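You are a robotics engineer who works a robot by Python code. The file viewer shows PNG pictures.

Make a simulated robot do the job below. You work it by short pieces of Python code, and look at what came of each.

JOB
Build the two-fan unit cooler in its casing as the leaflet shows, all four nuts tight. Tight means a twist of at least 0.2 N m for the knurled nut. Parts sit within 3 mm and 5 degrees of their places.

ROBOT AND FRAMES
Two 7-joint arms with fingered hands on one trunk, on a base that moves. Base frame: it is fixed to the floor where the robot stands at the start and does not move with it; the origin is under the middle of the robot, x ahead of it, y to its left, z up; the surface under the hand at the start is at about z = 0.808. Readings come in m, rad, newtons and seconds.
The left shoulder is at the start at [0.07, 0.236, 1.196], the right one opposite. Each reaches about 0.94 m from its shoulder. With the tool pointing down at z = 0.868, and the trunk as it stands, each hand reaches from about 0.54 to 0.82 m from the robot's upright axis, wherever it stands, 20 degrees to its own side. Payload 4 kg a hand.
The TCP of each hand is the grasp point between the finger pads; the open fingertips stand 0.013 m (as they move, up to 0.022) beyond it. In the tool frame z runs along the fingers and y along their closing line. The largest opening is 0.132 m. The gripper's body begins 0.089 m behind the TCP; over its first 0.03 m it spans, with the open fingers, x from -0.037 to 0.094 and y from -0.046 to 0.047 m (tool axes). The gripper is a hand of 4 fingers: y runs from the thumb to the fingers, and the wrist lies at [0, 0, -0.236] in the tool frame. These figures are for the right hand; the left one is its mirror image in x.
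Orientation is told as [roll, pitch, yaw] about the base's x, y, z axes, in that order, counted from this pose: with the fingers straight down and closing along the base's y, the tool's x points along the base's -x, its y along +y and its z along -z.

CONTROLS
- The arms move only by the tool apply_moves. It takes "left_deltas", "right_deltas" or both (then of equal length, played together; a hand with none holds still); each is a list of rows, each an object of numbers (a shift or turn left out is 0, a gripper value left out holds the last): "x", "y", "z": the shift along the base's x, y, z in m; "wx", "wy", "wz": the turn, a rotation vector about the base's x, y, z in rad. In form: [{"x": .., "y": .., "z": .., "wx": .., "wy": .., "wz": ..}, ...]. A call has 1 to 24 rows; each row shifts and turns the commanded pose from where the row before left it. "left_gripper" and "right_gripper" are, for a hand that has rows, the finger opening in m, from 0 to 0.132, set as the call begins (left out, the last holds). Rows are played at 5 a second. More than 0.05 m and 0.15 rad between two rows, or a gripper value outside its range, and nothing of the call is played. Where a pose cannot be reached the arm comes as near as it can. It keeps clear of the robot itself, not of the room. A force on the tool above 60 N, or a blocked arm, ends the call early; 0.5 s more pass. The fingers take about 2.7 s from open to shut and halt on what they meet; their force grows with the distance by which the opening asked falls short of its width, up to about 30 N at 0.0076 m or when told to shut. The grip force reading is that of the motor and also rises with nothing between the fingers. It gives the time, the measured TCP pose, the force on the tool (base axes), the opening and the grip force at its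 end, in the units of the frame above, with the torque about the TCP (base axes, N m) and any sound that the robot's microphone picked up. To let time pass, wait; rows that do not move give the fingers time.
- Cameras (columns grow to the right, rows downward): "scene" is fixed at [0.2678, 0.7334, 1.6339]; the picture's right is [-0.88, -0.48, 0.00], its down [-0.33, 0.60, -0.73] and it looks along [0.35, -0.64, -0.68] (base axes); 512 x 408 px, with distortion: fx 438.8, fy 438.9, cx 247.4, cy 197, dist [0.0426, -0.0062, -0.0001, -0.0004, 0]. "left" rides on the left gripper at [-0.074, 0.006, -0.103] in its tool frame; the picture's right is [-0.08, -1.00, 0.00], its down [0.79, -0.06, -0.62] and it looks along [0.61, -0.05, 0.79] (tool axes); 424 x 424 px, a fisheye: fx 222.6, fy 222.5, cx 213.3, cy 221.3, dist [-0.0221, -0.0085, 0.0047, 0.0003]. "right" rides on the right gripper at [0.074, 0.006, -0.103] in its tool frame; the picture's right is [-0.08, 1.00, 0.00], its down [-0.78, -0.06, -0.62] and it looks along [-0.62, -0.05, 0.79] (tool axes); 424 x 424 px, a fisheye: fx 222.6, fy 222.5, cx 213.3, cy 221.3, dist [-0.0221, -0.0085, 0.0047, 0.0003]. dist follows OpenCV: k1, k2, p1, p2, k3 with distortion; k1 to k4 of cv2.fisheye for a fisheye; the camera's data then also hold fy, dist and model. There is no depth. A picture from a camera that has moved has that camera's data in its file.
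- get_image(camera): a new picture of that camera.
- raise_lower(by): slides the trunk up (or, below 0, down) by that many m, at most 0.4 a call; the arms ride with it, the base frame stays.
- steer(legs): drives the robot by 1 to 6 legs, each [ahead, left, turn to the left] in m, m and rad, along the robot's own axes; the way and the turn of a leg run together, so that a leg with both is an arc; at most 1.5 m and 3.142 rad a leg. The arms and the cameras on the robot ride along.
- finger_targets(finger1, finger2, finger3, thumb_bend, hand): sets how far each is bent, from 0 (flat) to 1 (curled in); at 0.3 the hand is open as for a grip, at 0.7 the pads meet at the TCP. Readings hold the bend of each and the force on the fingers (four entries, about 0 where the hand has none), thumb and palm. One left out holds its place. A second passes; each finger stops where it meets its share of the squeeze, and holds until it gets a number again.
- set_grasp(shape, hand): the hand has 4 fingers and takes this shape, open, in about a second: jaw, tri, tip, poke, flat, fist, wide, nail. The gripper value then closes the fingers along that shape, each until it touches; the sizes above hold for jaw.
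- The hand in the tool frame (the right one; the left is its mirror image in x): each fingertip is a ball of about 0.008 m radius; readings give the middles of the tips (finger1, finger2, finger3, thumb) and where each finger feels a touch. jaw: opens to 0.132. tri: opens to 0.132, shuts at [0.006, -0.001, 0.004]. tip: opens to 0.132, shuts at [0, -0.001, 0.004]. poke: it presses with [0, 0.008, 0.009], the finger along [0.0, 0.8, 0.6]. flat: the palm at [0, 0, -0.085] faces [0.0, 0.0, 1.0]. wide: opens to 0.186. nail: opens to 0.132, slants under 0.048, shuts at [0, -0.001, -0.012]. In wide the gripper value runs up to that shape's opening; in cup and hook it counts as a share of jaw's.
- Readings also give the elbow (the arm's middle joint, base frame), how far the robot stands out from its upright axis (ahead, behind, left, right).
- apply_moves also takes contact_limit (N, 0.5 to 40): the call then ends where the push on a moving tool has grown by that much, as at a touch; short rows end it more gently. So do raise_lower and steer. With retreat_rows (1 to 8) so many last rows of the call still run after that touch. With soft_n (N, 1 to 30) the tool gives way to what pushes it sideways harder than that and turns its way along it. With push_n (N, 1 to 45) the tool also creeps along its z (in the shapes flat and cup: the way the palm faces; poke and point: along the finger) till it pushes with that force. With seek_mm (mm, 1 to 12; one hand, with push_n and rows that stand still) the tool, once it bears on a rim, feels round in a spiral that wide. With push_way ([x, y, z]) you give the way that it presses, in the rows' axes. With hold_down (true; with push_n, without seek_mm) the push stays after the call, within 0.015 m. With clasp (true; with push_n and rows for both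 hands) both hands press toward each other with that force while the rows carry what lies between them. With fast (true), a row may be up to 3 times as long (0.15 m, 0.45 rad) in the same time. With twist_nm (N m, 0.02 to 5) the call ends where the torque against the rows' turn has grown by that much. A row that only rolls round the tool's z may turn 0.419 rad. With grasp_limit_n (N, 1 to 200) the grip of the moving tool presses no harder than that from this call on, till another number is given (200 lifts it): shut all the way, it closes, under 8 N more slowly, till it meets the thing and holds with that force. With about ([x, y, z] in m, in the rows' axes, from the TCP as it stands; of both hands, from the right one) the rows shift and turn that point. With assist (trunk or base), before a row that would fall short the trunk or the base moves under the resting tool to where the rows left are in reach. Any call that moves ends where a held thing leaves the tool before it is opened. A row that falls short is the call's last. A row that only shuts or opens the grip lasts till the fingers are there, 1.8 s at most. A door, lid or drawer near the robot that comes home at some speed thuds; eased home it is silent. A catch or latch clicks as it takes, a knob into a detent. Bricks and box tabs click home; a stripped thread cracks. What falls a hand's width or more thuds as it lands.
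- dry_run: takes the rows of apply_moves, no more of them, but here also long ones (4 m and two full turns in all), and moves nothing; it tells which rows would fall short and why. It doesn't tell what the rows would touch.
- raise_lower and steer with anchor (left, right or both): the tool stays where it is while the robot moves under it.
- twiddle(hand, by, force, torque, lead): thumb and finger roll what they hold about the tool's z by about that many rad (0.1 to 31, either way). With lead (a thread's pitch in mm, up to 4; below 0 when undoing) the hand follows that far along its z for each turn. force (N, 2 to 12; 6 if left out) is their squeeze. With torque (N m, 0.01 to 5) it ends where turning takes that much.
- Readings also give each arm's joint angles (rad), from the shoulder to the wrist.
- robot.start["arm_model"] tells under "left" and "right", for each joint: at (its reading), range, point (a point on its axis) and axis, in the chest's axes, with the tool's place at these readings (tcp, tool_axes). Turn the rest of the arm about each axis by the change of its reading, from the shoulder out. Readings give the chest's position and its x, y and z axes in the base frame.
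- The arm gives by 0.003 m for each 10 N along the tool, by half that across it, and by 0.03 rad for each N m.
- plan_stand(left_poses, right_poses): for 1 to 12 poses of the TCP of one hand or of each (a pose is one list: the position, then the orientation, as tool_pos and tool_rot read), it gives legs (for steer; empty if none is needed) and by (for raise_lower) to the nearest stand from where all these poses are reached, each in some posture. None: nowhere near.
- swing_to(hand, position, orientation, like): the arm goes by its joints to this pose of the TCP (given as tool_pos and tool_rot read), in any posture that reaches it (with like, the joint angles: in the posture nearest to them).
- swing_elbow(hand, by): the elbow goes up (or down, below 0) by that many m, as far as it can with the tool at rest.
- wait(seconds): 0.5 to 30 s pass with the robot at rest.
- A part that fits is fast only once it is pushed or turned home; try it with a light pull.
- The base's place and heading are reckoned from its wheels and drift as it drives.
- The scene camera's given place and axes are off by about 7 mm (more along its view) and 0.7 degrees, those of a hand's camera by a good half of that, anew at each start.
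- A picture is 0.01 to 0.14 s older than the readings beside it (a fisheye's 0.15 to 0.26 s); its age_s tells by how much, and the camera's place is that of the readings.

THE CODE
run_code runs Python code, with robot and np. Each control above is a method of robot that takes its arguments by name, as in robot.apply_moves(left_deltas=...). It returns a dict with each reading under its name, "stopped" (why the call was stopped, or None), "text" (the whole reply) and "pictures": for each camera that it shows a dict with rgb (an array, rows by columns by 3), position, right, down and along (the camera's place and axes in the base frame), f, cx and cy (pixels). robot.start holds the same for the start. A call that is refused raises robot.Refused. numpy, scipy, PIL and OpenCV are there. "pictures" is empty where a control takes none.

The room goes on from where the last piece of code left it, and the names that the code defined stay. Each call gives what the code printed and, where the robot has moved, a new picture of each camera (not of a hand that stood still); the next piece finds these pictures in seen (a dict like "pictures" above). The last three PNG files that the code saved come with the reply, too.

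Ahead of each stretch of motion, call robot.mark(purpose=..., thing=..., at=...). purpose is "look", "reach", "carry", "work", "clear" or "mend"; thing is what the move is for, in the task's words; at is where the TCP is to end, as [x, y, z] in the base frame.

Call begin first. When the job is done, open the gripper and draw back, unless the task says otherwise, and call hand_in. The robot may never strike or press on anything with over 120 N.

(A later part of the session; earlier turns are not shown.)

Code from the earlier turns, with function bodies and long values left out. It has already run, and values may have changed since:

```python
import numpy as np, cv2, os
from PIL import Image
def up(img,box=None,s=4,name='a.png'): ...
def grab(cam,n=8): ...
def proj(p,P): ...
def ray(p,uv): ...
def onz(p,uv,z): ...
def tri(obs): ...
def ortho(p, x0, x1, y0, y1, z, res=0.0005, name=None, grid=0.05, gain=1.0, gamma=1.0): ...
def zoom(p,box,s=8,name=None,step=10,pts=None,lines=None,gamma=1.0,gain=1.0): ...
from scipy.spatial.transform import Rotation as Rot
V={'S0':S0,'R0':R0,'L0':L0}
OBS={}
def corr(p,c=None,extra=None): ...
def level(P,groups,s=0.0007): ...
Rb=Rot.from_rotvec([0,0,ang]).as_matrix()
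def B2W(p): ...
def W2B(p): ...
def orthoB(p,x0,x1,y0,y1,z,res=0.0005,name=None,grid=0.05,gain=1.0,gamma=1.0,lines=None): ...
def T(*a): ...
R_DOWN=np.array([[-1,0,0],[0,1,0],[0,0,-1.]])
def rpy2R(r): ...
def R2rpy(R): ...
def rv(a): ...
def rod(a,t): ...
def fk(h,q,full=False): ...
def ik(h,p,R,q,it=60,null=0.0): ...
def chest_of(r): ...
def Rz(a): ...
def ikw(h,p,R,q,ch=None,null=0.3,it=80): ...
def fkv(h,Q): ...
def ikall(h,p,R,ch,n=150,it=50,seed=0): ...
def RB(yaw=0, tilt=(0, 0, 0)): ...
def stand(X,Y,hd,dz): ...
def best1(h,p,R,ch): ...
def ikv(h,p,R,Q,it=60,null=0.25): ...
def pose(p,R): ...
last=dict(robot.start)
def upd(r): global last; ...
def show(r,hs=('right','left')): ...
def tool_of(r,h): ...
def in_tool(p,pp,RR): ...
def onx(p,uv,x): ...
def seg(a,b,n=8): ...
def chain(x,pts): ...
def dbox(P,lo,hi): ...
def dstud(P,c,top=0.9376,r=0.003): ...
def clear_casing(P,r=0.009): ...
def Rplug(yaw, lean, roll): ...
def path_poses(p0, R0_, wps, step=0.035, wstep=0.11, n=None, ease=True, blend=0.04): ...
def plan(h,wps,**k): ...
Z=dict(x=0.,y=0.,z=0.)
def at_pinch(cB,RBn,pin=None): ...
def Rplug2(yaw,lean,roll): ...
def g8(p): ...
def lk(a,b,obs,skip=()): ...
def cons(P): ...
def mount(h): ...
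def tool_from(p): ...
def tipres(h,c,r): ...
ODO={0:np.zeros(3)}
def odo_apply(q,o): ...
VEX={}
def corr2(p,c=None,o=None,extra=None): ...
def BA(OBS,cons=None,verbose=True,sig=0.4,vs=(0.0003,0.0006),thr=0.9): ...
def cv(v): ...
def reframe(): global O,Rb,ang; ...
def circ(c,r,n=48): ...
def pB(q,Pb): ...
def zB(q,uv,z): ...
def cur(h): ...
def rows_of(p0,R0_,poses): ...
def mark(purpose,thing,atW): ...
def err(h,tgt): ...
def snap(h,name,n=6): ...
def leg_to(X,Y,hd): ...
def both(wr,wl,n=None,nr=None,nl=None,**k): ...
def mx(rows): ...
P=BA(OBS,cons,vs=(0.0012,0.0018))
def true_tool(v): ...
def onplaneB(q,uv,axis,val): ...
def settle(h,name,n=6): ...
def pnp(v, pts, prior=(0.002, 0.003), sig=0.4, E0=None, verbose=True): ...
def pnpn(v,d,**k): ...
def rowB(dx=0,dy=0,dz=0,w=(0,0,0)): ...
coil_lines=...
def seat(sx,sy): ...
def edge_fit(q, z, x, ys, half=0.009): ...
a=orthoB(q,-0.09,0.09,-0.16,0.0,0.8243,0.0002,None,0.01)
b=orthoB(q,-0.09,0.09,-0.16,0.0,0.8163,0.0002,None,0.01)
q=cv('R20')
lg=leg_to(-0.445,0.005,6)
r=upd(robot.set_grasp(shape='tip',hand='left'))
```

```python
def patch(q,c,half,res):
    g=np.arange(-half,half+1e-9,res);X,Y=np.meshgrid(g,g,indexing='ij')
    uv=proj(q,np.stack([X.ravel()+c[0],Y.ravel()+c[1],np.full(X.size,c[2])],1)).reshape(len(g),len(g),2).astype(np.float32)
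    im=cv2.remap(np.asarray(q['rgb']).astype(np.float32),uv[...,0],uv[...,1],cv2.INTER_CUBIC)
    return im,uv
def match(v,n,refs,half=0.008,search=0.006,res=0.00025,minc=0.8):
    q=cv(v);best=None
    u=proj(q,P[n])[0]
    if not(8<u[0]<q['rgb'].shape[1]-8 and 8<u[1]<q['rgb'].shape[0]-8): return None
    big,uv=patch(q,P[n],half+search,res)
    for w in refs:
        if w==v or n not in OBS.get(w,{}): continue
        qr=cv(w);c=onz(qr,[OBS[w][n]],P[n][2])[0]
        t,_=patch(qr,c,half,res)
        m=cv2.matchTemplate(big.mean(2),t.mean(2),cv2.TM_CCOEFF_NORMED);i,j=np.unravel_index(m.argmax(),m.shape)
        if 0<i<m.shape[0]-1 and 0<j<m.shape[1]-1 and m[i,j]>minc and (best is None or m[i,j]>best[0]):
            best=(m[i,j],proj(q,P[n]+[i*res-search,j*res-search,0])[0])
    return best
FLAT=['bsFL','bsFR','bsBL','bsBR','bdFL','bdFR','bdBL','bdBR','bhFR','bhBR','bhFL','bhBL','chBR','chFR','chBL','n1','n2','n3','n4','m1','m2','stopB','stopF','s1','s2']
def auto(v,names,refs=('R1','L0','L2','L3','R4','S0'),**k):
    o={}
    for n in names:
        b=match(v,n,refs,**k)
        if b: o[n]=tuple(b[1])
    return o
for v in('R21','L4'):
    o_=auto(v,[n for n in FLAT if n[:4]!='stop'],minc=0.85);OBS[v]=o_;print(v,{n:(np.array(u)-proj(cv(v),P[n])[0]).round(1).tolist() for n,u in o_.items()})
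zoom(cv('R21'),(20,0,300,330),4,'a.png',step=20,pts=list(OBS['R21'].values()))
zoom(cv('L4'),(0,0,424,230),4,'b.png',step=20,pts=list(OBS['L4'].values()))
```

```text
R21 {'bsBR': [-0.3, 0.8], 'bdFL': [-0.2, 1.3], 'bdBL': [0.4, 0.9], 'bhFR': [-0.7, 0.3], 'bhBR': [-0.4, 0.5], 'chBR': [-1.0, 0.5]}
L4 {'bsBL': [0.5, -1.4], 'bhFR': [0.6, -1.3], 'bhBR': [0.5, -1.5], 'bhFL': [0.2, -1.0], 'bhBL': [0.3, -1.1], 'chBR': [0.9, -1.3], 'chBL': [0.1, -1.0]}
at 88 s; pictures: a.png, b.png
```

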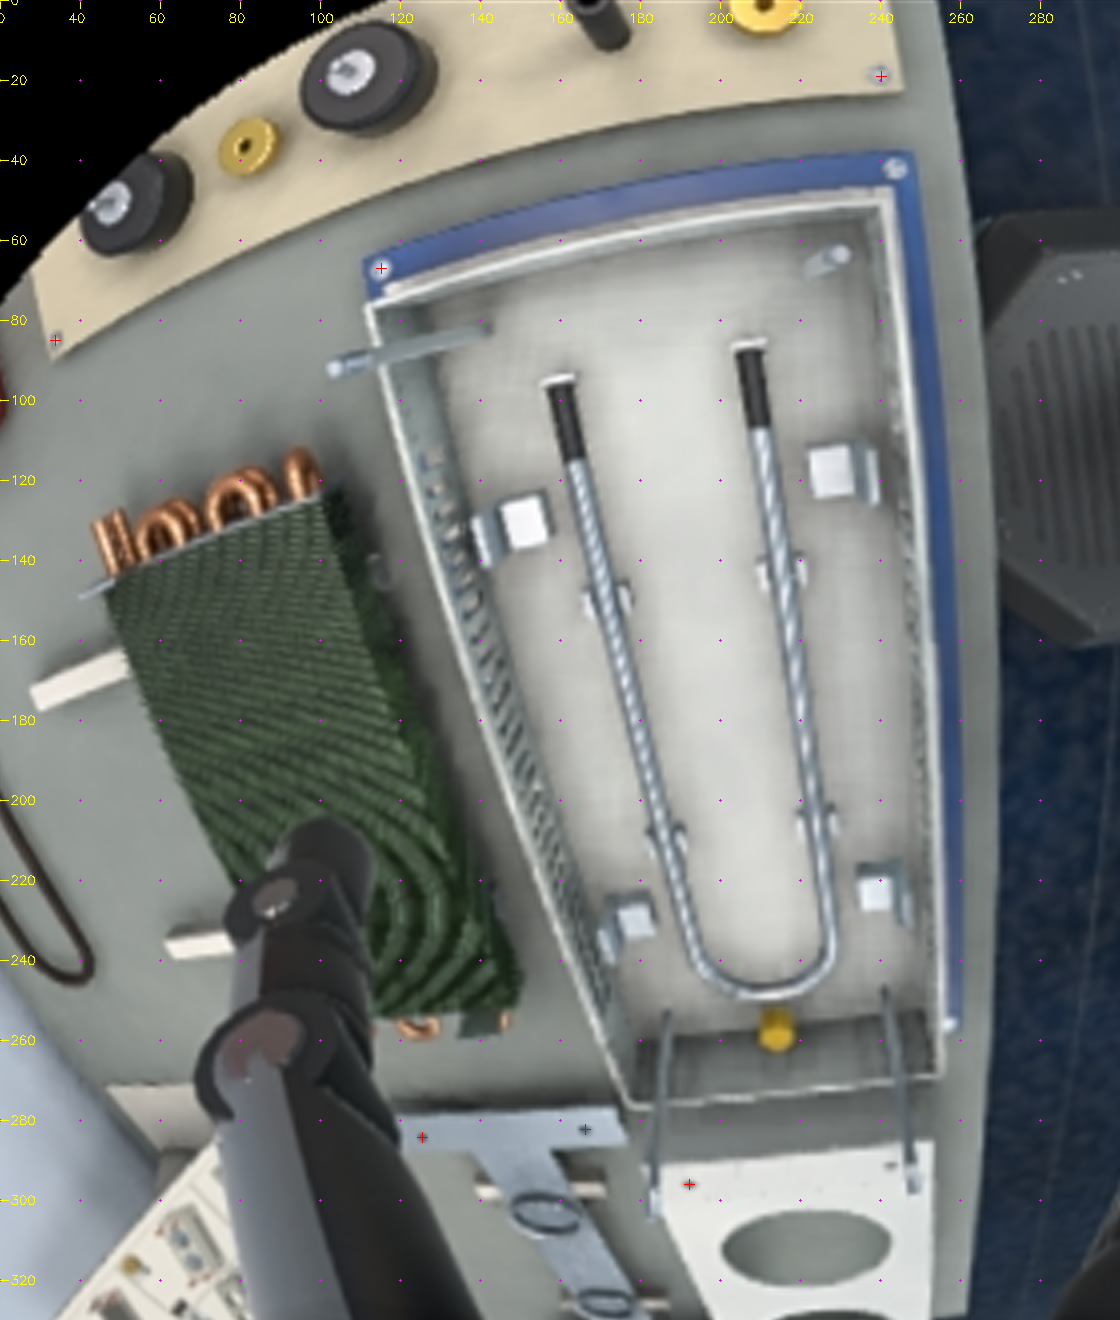

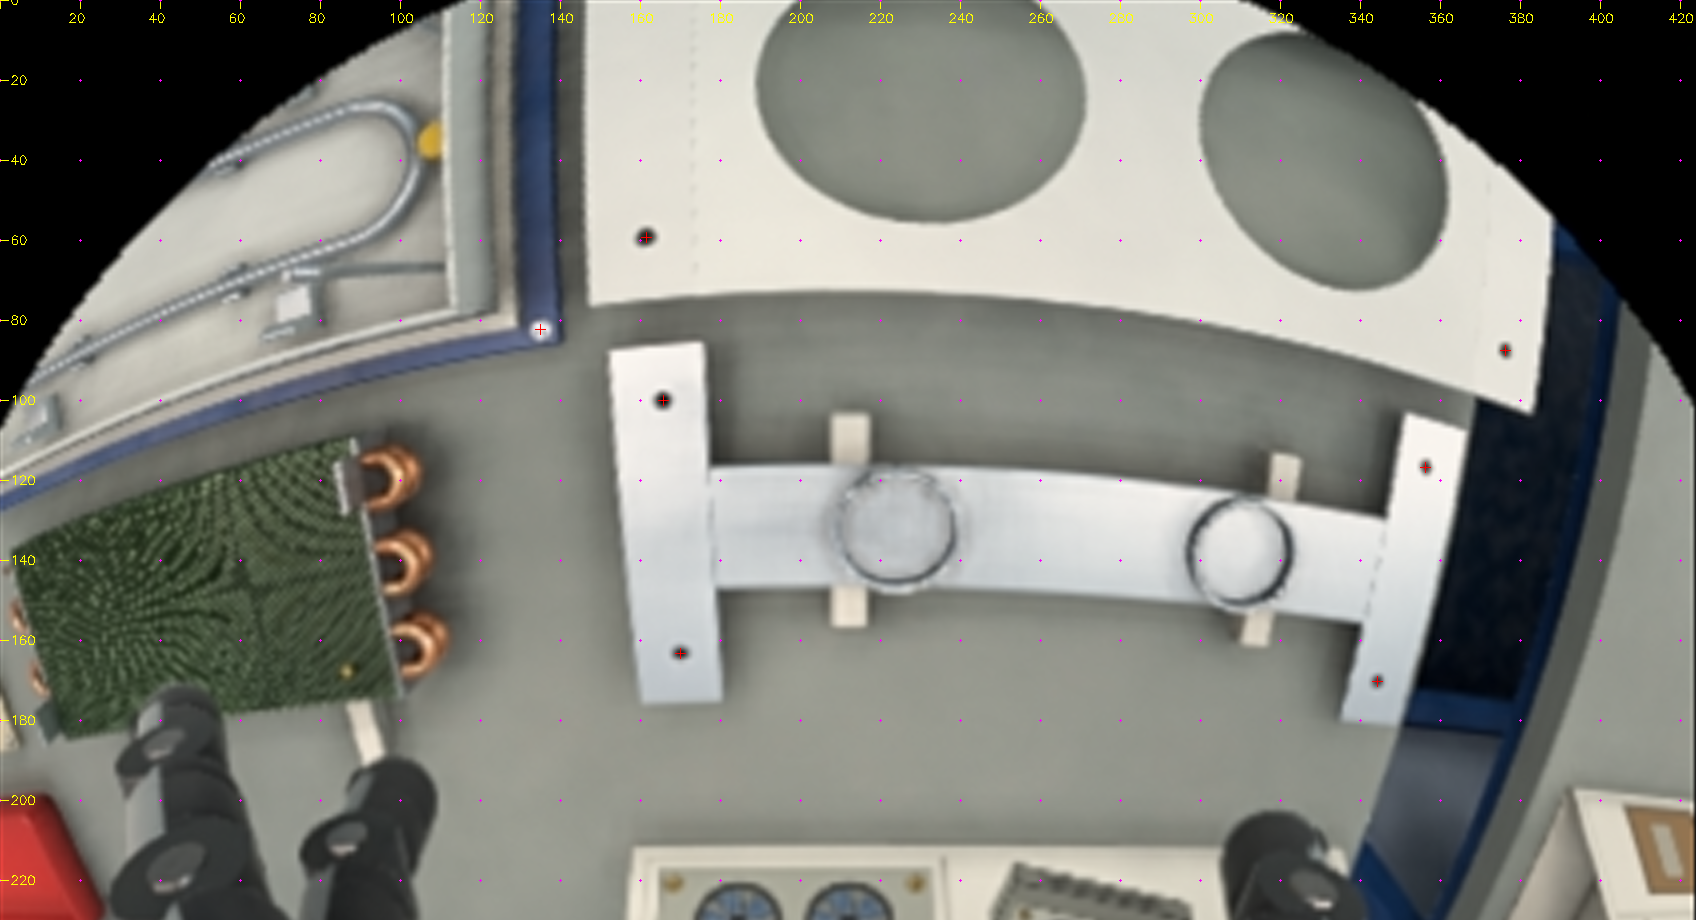

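```python
OBS['R21'].update(stBR=(103.3,91.9),stFR=(230.3,63.6),bsFR=(243.7,41.8),n4=(81.2,36.5),m1=(107.6,18),m2=(47.3,50.6),stopB=(159.9,94.8),stopF=(207.2,86),wBR=(111,76),wFR=(243.2,47.5))
OBS['L4'].update(valve=(86.6,167.6),coFL=(88.2,109.6),ccBR=(147.2,76.3),ccBL=(383.3,103.3))
P=BA(OBS,cons,vs=(0.0012,0.0018));reframe()
for n in('stBL','stBR','stFL','stFR','tLb','tLf','tRb','tRf','coFL','coFR','coBL','valve','red'): print(n,W2B(P[n]))
PT=np.array([0,-0.001,0.0045])
RcR=rv([0,np.radians(-10),0])@R_DOWN;RcL=rv([0,np.radians(10),0])@Rz(np.pi)@R_DOWN
tR=np.array([0.2383,-0.1366,0.853]);tL=np.array([0.1525,0.1366,0.853])
wr=[at_pinch(tR+[-0.03,0,0.11],RcR,PT),at_pinch(tR+[0,0,0.032],RcR,PT)]
wl=[at_pinch(tL+[0,0.02,0.10],RcL,PT),at_pinch(tL+[0,0,0.032],RcL,PT)]
rr,rl=both(wr,wl,n=17,blend=0.03);print(mx(rr),mx(rl))
d=robot.dry_run(right_deltas=rr,left_deltas=rl);print(d['text'])
```

```text
scene [-1.9  1.   5.   1.6 -1.3  0.4] sd [2.3 2.2 2.4 1.9 1.8 1.6]
left [ 3.9  1.4 -7.3  1.   1.5  0. ] sd [0.5 0.4 0.7 1.9 1.7 1.6]
right [ 0.9 -0.  -6.5 -0.2 -0.3 -2. ] sd [0.4 0.3 0.5 1.9 1.7 1.5]
odo 1 [-0.5 -0.6  0.5]
odo 2 [-0.7 -0.8  0. ]
S0 rms 0.21 [ 0.  0. -0. -0. -0.  0.] []
L0 rms 0.22 [ 0.3 -0.3  0.7  0.7 -1.3  0.4] []
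R0 rms 0.21 [-1.   1.2  1.2 -0.3  0.4  0.2] [('wFR', [-0.2, -0.9])]
R1 rms 0.18 [ 1.1 -0.   0.8 -0.6 -0.6  1.1] []
R2 rms 0.20 [ 0.2  0.2  0.8  2.1  0.1 -0.4] []
L2 rms 0.25 [ 1.3  0.  -1.2 -0.7  0.3 -0.4] [('wFL', [0.1, -0.9])]
R4 rms 0.14 [-1.6 -0.2 -1.  -0.2  0.5  0.1] []
R5 rms 0.15 [ 0.5  0.3  0.7  0.1 -0.2  0.9] []
R6 rms 0.14 [-1.1  0.8 -1.5  0.3  1.1 -0.5] []
L3 rms 0.12 [-0.6 -1.2 -0.3 -0.4  0.4 -0.1] []
R21 rms 0.38 [-1.   0.5 -0.3 -0.9  0.   0.7] [('wFR', [-1.1, 1.5])]
L4 rms 0.11 [ 1.  -0.5  0.8 -0.8 -0.8  0.6] []
tips rms right 0.00049
tips rms left 0.00041
frame [ 0.4828 -0.146   0.    ] -24.267285388034114
stBL [0.0603 0.1785 0.9448]
stBR [ 0.0604 -0.1788  0.945 ]
stFL [-0.0602  0.1787  0.9446]
stFR [-0.0601 -0.1785  0.9446]
tLb [0.1614 0.1365 0.8605]
tLf [0.1377 0.1367 0.8605]
tRb [ 0.2525 -0.1361  0.86  ]
tRf [ 0.23   -0.1366  0.8603]
coFL [0.13   0.1357 0.8426]
coFR [ 0.1299 -0.1366  0.8427]
coBL [0.261  0.1357 0.8429]
valve [0.2409 0.1103 0.8489]
red [-0.0228 -0.5342  0.8261]
(17, np.float64(0.0315), np.float64(0.112)) (17, np.float64(0.0192), np.float64(0.015))
every row is in reach
left fingertips at the last pose, as now bent (base frame): [[0.617, -0.17, 0.905], [0.647, -0.152, 0.884], [0.659, -0.189, 0.897], [0.709, -0.015, 0.885]]
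right fingertips at the last pose, as now bent (base frame): [[0.662, -0.264, 0.895], [0.674, -0.299, 0.884], [0.704, -0.281, 0.904], [0.612, -0.436, 0.886]]
at 88 s; pictures: scene
```

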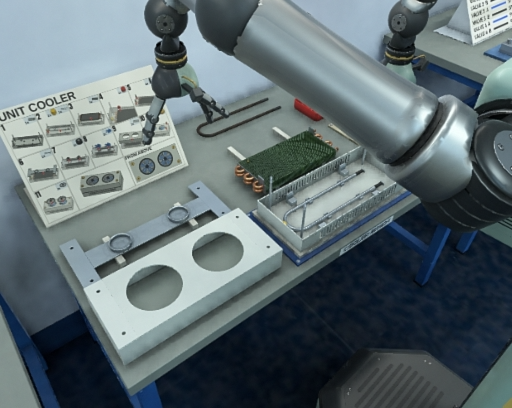

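```python
r=upd(robot.apply_moves(right_deltas=rr,left_deltas=rl,right_gripper=0.022,left_gripper=0.022))
settle('right','R22');snap('left','L5');show(last);err('right',wr[-1]);err('left',wl[-1]);print(last['right_fingertips'],last['left_fingertips'])
def tab_lines(c):
    out=[]
    for s in(1,-1):
        x0,x1=c[0]-s*0.0578,c[0]-s*0.034
        out.append(np.array([[x0,c[1]+s*0.1365,c[2]],[x0,c[1]+s*0.1365,c[2]+0.0177],[x1,c[1]+s*0.1365,c[2]+0.0177],[x1,c[1]+s*0.1365,c[2]]]))
    return out
cc=(0.1954,-0.0003,0.8427)
for v,nm in(('R22','a.png'),('L5','b.png')):
    q=cv(v);zoom(q,(40,0,384,290),4.5,nm,step=20,lines=[pB(q,l) for l in tab_lines(cc)+coil_lines(cc,cc[2])],gamma=0.8)
```

```text
t 92.9 stopped: None
  right B [ 0.2359 -0.1345  0.8875] rpyB [-0.17 -9.98 -0.04] F [0.2, -0.5, 0.3] T [0.02, -0.03, -0.01] open 0.0227 gf 0.1
     q [1.688, 0.452, -2.086, 1.316, -1.049, 0.065, 1.0] bend [0.05, 0.64, 0.01, 0.63] ff [0.0, 0.0, 0.1, 0.0, 0.0, 0.0]
  left B [0.1528 0.1366 0.8876] rpyB [  -0.07   -9.94 -179.95] F [0.2, -0.6, 0.1] T [0.01, -0.01, -0.03] open 0.022 gf 0.1
     q [1.662, -0.023, -2.211, 0.911, -1.213, 0.583, 0.85] bend [0.02, 0.64, 0.02, 0.63] ff [0.0, 0.1, 0.0, 0.0, 0.0, 0.0]
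  | left_mean force: [0.04, -0.14, -0.07] | right_mean force: [0.05, 0.2, 0.32]
right err to aim mm [-1.6  1.1 -1.9] deg [-0.17  0.02 -0.07]
left err to aim mm [-0.5  1.  -1.9] deg [ 0.07 -0.06  0.04]
[[0.0233, 0.0983, -0.0082], [0.0003, 0.0184, 0.0051], [-0.0231, 0.1027, -0.0128], [-0.0003, -0.0207, 0.0028]] [[-0.0227, 0.1021, -0.012], [-0.0007, 0.0191, 0.0056], [0.0229, 0.1013, -0.0121], [0.0002, -0.0205, 0.0031]]
at 93 s; pictures: scene, right, left, a.png, b.png
```

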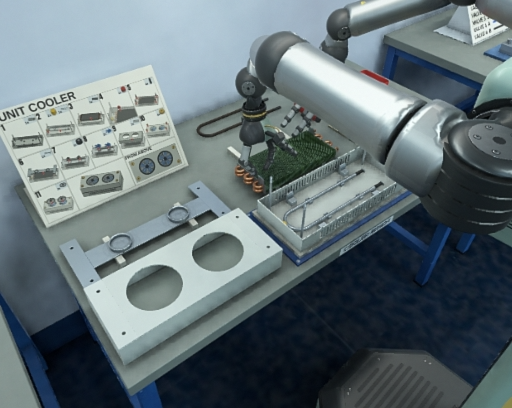

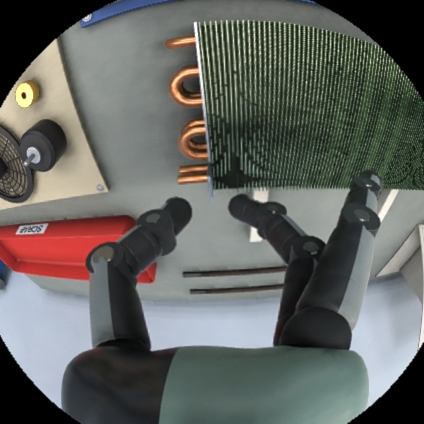

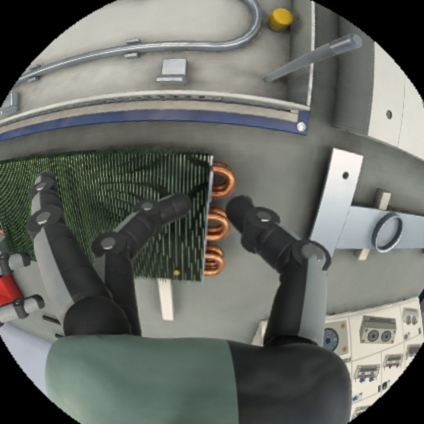

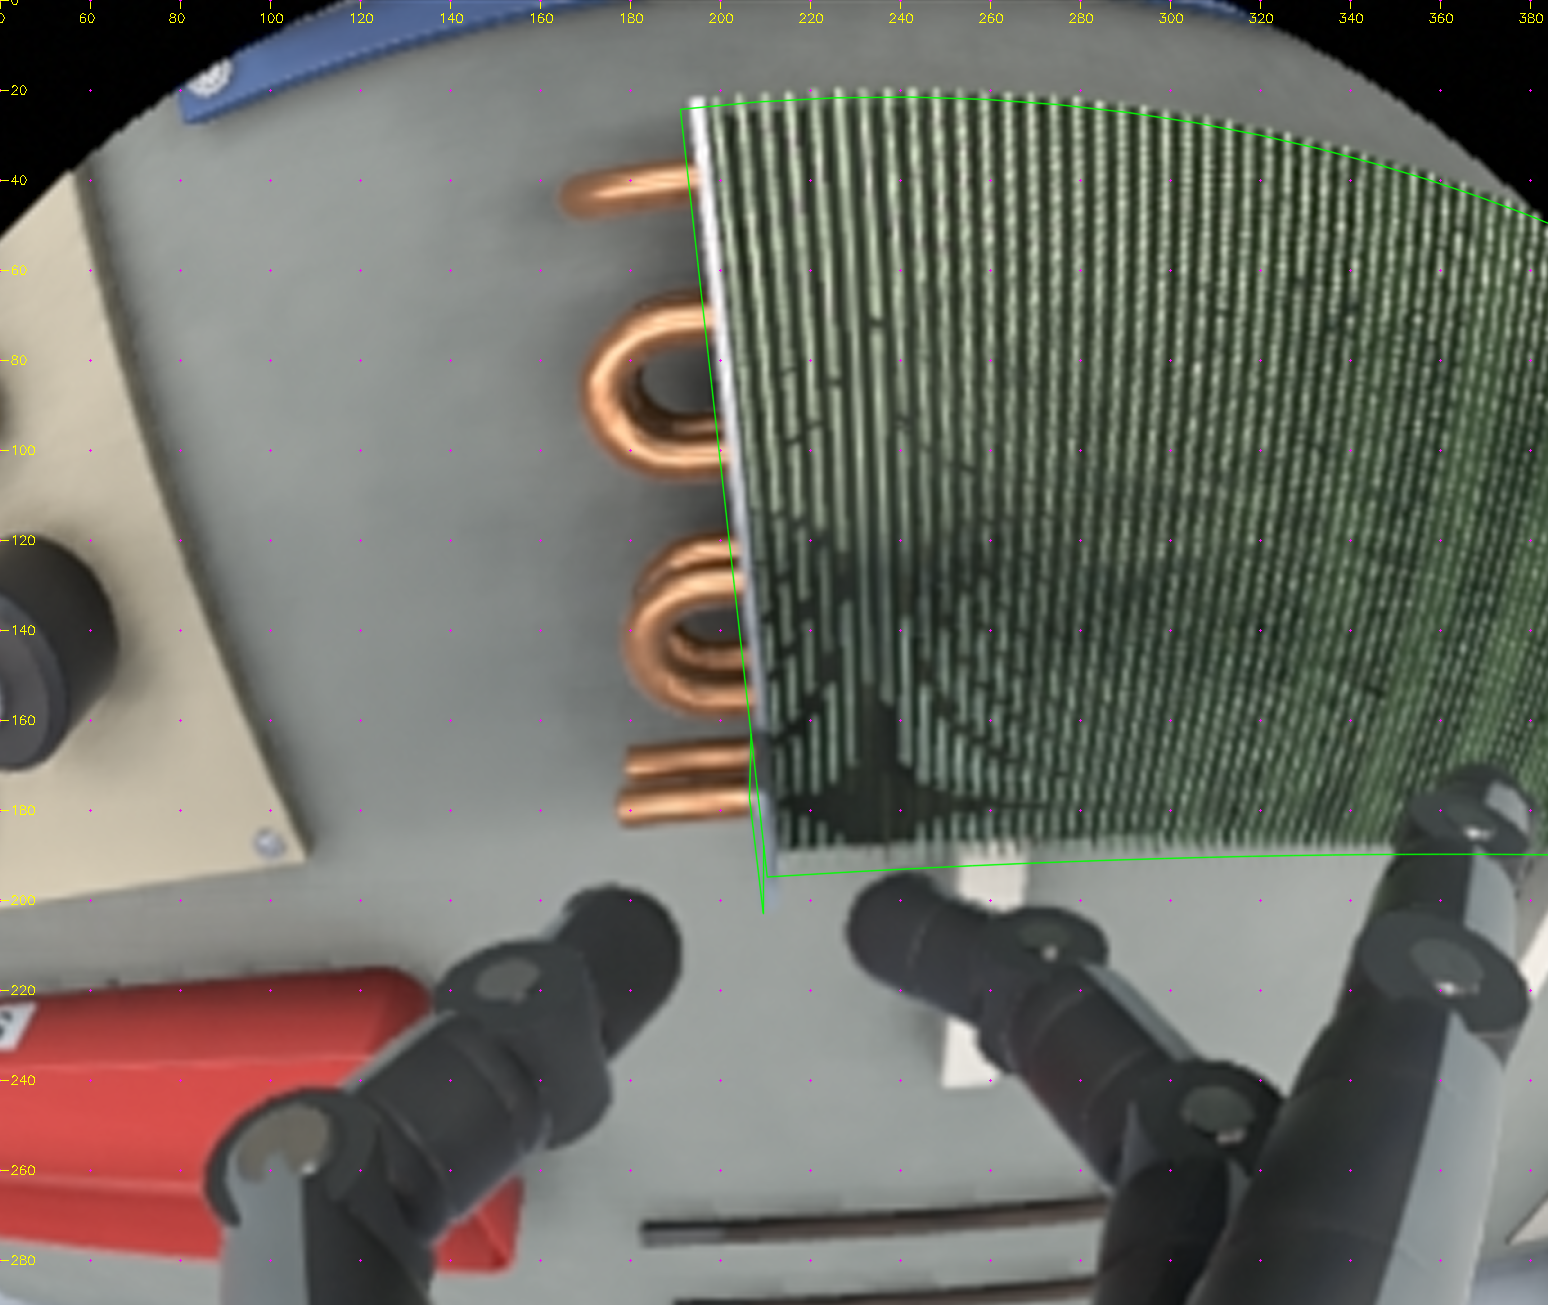

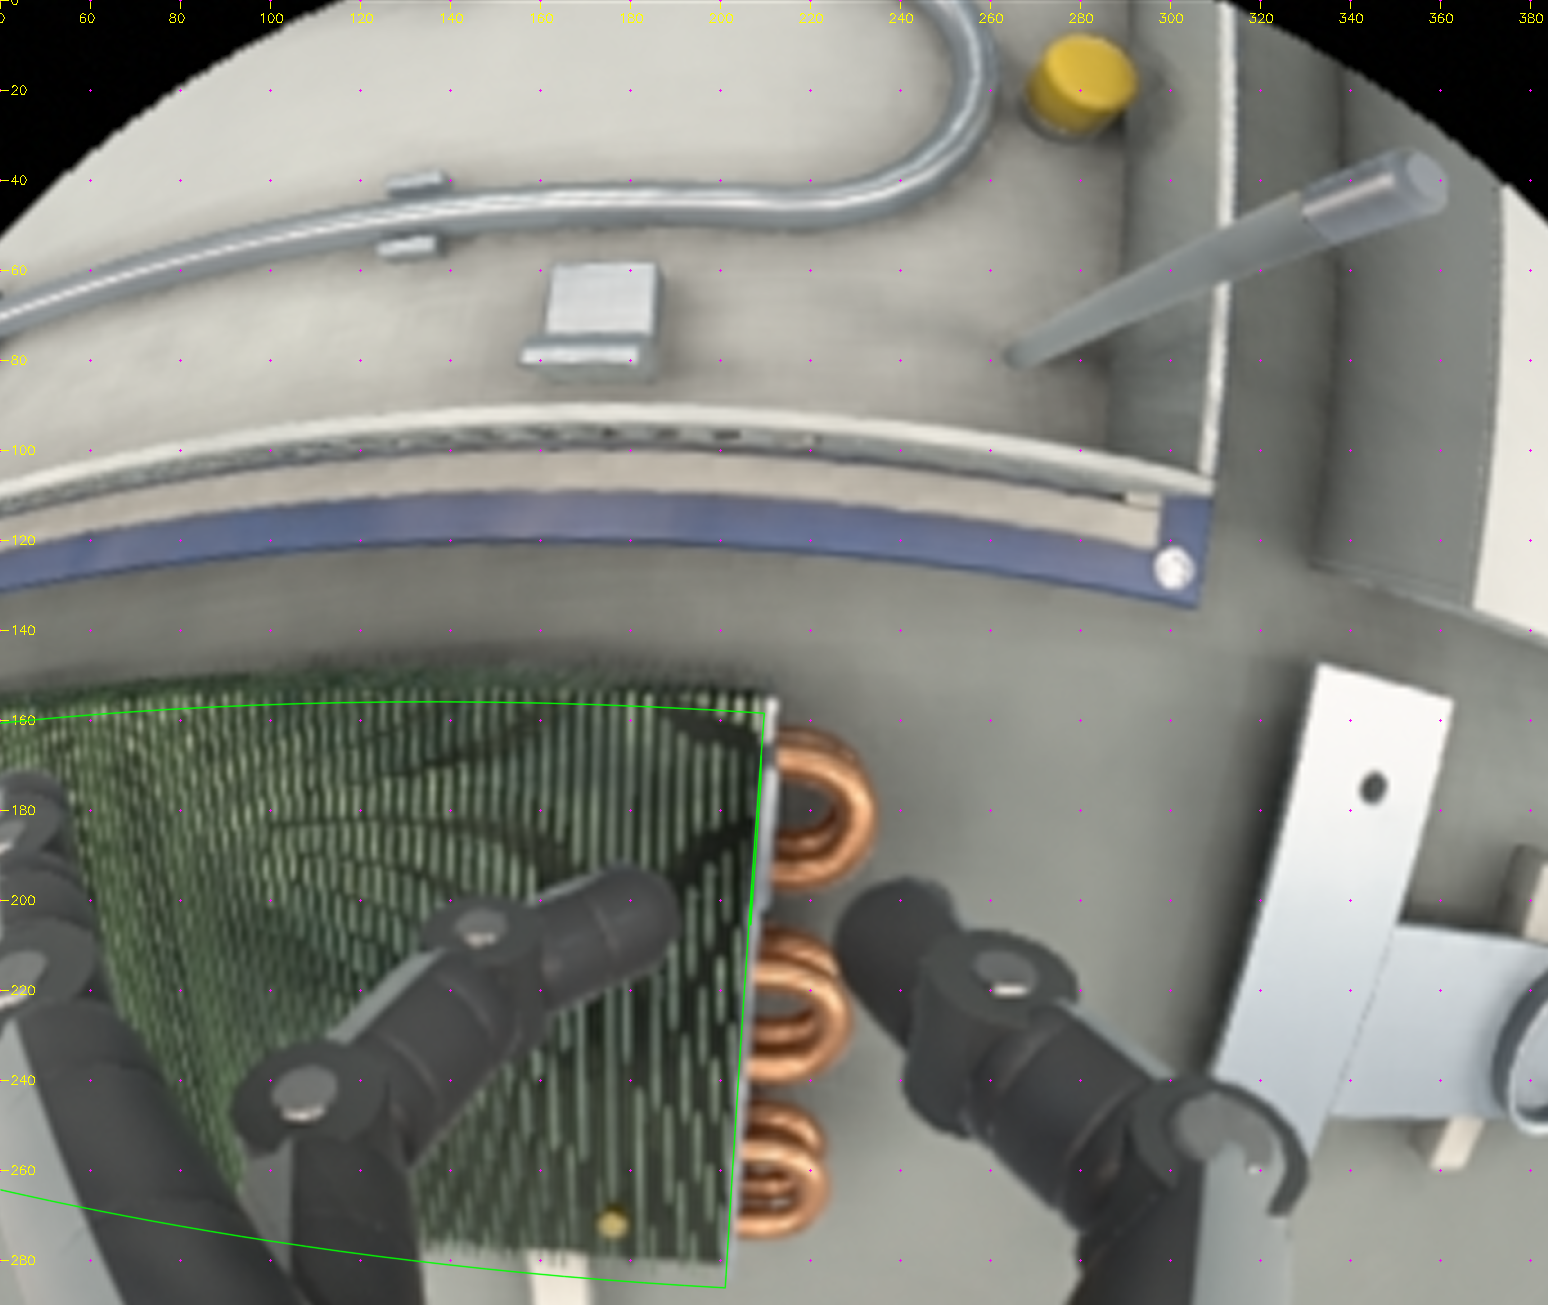

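```python
OBS['R22']=dict(coFR=(194.6,21.7),coBR=(212,188.8),bdBL=(99.7,187.1),bsBR=(86.3,17),tRf=(209.5,176),tRb=(211.3,202))
OBS['L5']=dict(coFL=(211.5,155.3),coBL=(202,281),valve=(176.2,272),bsBL=(300.8,126),bhFR=(345.2,175),stBL=(356.5,40),sBLir=(162.8,58.5),sBLil=(186,58.7),tLf=(211,170.5),tLb=(208.5,204),wBL=(309.3,108.5))
OBS['R21'].pop('wFR')
P=BA(OBS,cons,vs=(0.0012,0.0018));reframe()
for n in('stBL','stBR','stFL','stFR','tLb','tLf','tRb','tRf','coFL','coFR','coBL','coBR','valve','sBLil'): print(n,W2B(P[n]))
for v in('R22','L5'):
    pt,Rt=true_tool(v);print(v,W2B(pt+Rt@PT))
zoom(V['R22'],(190,150,230,215),14,'a.png');zoom(V['L5'],(165,145,235,290),8,'b.png')
```

```text
scene [-1.8  1.4  5.4  1.9 -1.4  0.3] sd [2.3 2.2 2.3 1.9 1.7 1.5]
left [ 3.9  1.4 -7.2  1.   1.6  0. ] sd [0.5 0.4 0.6 1.6 1.5 1.5]
right [ 0.8  0.  -6.5  0.2  0.4 -2. ] sd [0.4 0.3 0.5 1.7 1.7 1.5]
odo 1 [-0.7 -0.7  0.7]
odo 2 [-0.5 -1.8  0.3]
S0 rms 0.22 [ 0.  0. -0. -0. -0.  0.] [('tRb', [-0.2, -1.0])]
L0 rms 0.25 [ 0.3 -0.2  0.6  0.8 -1.4  0.5] []
R0 rms 0.17 [-0.8  1.2  1.  -0.4  0.9  0. ] []
R1 rms 0.18 [ 1.1 -0.1  0.6 -0.8 -0.6  1. ] []
R2 rms 0.20 [ 0.2  0.2  0.7  2.1  0.1 -0.4] []
L2 rms 0.30 [ 1.3  0.1 -1.4 -0.7  0.3 -0.5] [('coBR', [-0.5, 1.1])]
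R4 rms 0.15 [-1.6 -0.2 -1.1 -0.2  0.6  0.1] []
R5 rms 0.15 [ 0.5  0.3  0.6  0.1 -0.2  0.8] []
R6 rms 0.12 [-1.1  0.8 -1.5  0.2  0.9 -0.2] []
L3 rms 0.26 [-0.6 -1.3 -0.6  0.2  0.6 -0.3] []
R21 rms 0.18 [-1.5  1.2  0.  -0.5  0.2  0.5] []
L4 rms 0.12 [ 0.6  0.2  0.4 -0.2 -0.7  0.4] []
R22 rms 0.21 [-0.1 -0.5  0.4  0.  -0.   0.1] []
L5 rms 0.41 [ 0.9 -0.7  0.8 -1.2 -0.6  0.4] [('coBL', [-0.1, 1.6])]
tips rms right 0.00049
tips rms left 0.00042
frame [ 0.4828 -0.146   0.    ] -24.259424962355357
stBL [0.0601 0.1785 0.9447]
stBR [ 0.0604 -0.1789  0.9447]
stFL [-0.0603  0.1788  0.9444]
stFR [-0.0603 -0.1787  0.9443]
tLb [0.1618 0.1365 0.8607]
tLf [0.1373 0.1365 0.8603]
tRb [ 0.2533 -0.1365  0.8604]
tRf [ 0.2295 -0.1359  0.8606]
coFL [0.13   0.1361 0.8418]
coFR [ 0.1296 -0.1361  0.8418]
coBL [0.2599 0.1358 0.841 ]
coBR [ 0.2578 -0.1363  0.8406]
valve [0.2408 0.1103 0.8484]
sBLil [0.0507 0.1099 0.8244]
R22 [ 0.2376 -0.1367  0.8835]
L5 [0.1539 0.1365 0.884 ]
at 93 s; pictures: a.png, b.png
```

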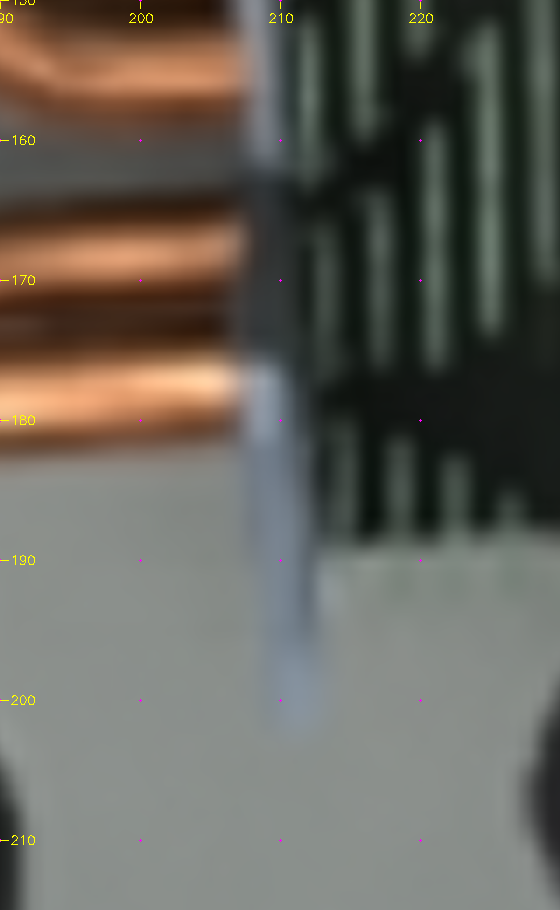

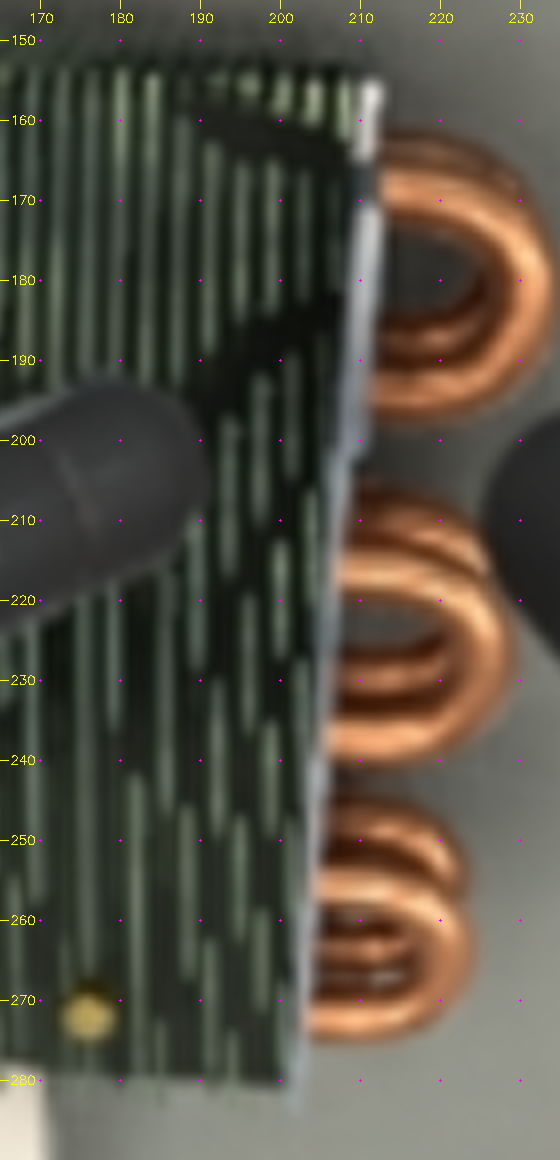

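```python
for h in('right','left'):
    p,R=cur(h);print(h,W2B(p),W2B(p+R@PT))
for v in('R22','L5'):
    p,R=true_tool(v);print(v,W2B(p),W2B(p+R@PT),np.degrees(Rot.from_matrix(Rb.T@R@R_DOWN.T).as_euler('xyz')).round(2))
print(np.degrees(Rot.from_matrix(Rb.T@RcR@R_DOWN.T).as_euler('xyz')).round(2),np.degrees(Rot.from_matrix(Rb.T@RcL@R_DOWN.T).as_euler('xyz')).round(2))
s=snap('scene','S4')
Image.fromarray(np.hstack([V['R22']['rgb'],V['L5']['rgb']]).astype(np.uint8)).resize((1696,848),Image.BICUBIC).save('a.png')
Image.fromarray(s['rgb'].astype(np.uint8)).resize((1536,1224),Image.BICUBIC).save('b.png')
```

```text
right [ 0.2367 -0.1351  0.8875] [ 0.2374 -0.1362  0.8831]
left [0.1535 0.1359 0.8876] [0.1527 0.1369 0.8831]
R22 [ 0.2368 -0.1357  0.8879] [ 0.2376 -0.1367  0.8835] [-0.17 -9.99 -0.02]
L5 [0.1547 0.1355 0.8884] [0.1539 0.1365 0.884 ] [  -0.02   -9.88 -179.92]
[  0.   -10.    24.26] [   0.    -10.   -155.74]
at 93 s; pictures: a.png, b.png
```

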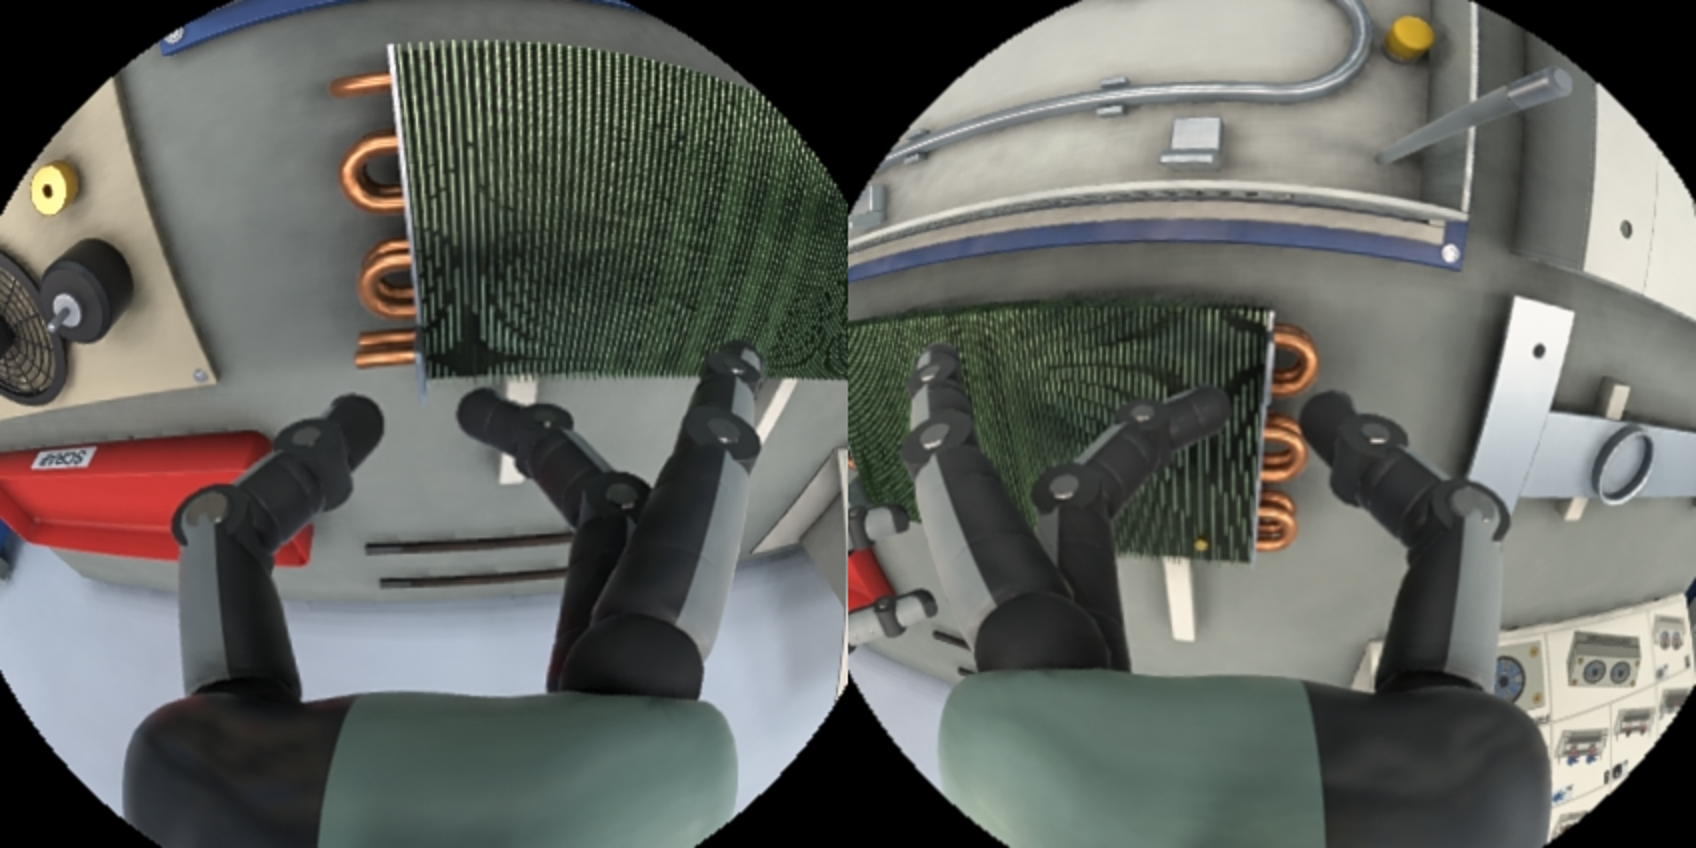

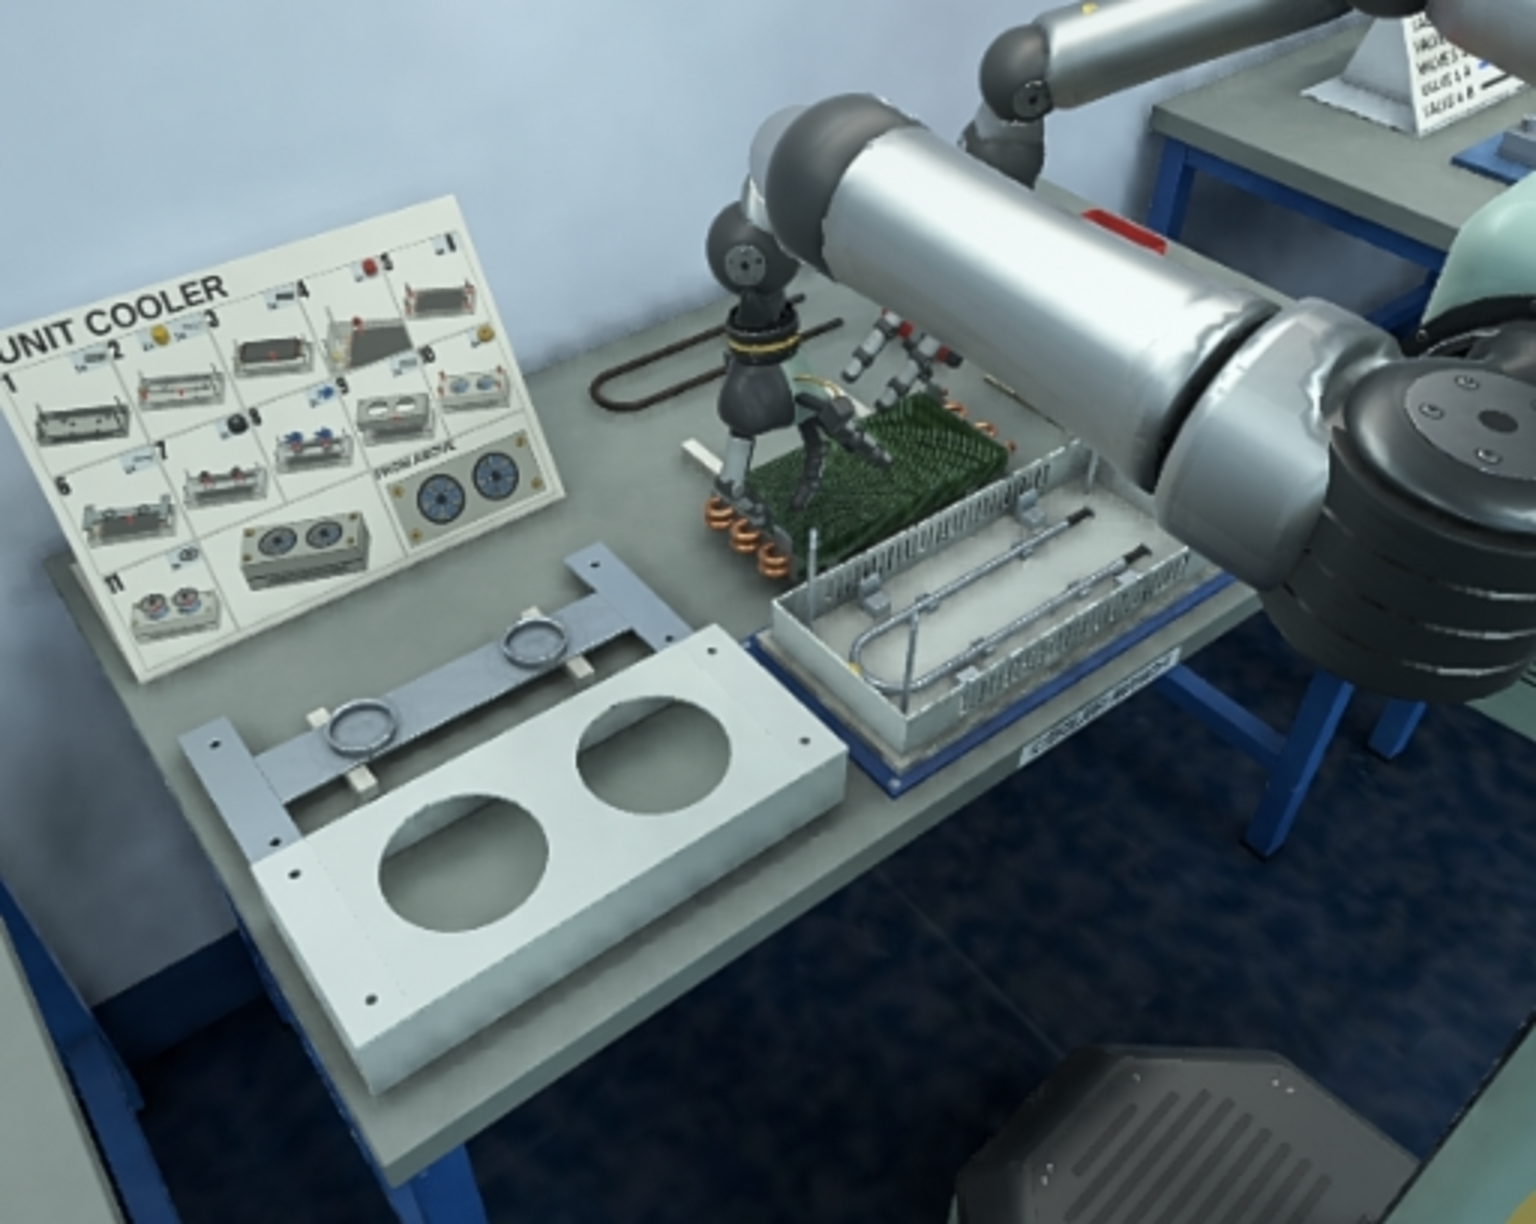

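```python
tR=np.array([0.2383,-0.1364,0.853]);tL=np.array([0.1525,0.1365,0.853])
pr,Rr=true_tool('R22');pl,Rl=true_tool('L5')
gR=at_pinch(tR,RcR,PT);gL=at_pinch(tL,RcL,PT)
a=rows_of(pr,Rr,path_poses(pr,Rr,[gR],n=4));b=rows_of(pl,Rl,path_poses(pl,Rl,[gL],n=4))
print(a,b)
mark('reach','coil',gR[0])
r=upd(robot.apply_moves(right_deltas=a,left_deltas=b,contact_limit=6));show(r)
settle('right','R23');snap('left','L6')
Image.fromarray(np.hstack([zoom(V['R23'],(140,130,300,270),5),zoom(V['L6'],(140,130,300,270),5)])).save('a.png')
```

```text
[{'x': 0.00015147438027104327, 'y': -1.2490882544416309e-05, 'z': -0.005995067208644733, 'wx': 0.000502957888708543, 'wy': -0.00028216827486050487, 'wz': 0.00016867410806741293}, {'x': 0.0002524573004514057, 'y': -2.0818137573990065e-05, 'z': -0.009991778681074703, 'wx': 0.000838263147847565, 'wy': -0.00047028045810090194, 'wz': 0.0002811235134456704}, {'x': 0.0002524573004517387, 'y': -2.081813757415671e-05, 'z': -0.009991778681074925, 'wx': 0.0008382631478475825, 'wy': -0.0004702804581008853, 'wz': 0.0002811235134456783}, {'x': 0.0001136057852031992, 'y': -9.368161908284447e-06, 'z': -0.004496300406483633, 'wx': 0.00037721841653140054, 'wy': -0.00021162620614540996, 'wz': 0.0001265055810505806}] [{'x': -0.00025340055467594773, 'y': 0.00010799504773908447, 'z': -0.006093555250048288, 'wx': 0.00010623701958123753, 'wy': 0.0004041888230701156, 'wz': -0.00024799425246124193}, {'x': -0.0004223342577928762, 'y': 0.00017999174623177495, 'z': -0.010155925416747036, 'wx': 0.00017706169930206008, 'wy': 0.0006736480384501346, 'wz': -0.0004133237541021985}, {'x': -0.0004223342577929872, 'y': 0.0001799917462317611, 'z': -0.010155925416747147, 'wx': 0.00017706169930207223, 'wy': 0.0006736480384501645, 'wz': -0.00041332375410205093}, {'x': -0.0001900504160066555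, 'y': 8.099628580430631e-05, 'z': -0.004570166437536272, 'wx': 7.967776468594193e-05, 'wy': 0.00030314161730259445, 'wz': -0.00018599568934593073}]
t 94.5 stopped: None
  right B [ 0.2369 -0.1362  0.8585] rpyB [-0.31 -9.9  -0.04] F [-0.6, 0.3, -0.4] T [0.02, 0.0, 0.01] open 0.0227 gf 0.0
     q [1.63, 0.436, -2.094, 1.272, -1.011, 0.044, 0.984] bend [0.01, 0.64, 0.01, 0.63] ff [0.0, 0.2, 0.0, 0.1, 0.1, 0.0]
  left B [0.1528 0.1357 0.8574] rpyB [  -0.04  -10.06 -179.94] F [-0.6, -0.1, -0.7] T [-0.03, 0.02, 0.04] open 0.022 gf 0.1
     q [1.602, -0.04, -2.229, 0.864, -1.182, 0.565, 0.845] bend [0.02, 0.64, 0.02, 0.63] ff [0.1, 0.1, 0.0, 0.0, 0.0, 0.0]
  | left joints allow a turn about the tool's z of: [4.014, -2.443] | right joints allow a turn about the tool's z of: [2.269, -4.189]
at 95 s; pictures: scene, right, left, a.png
```

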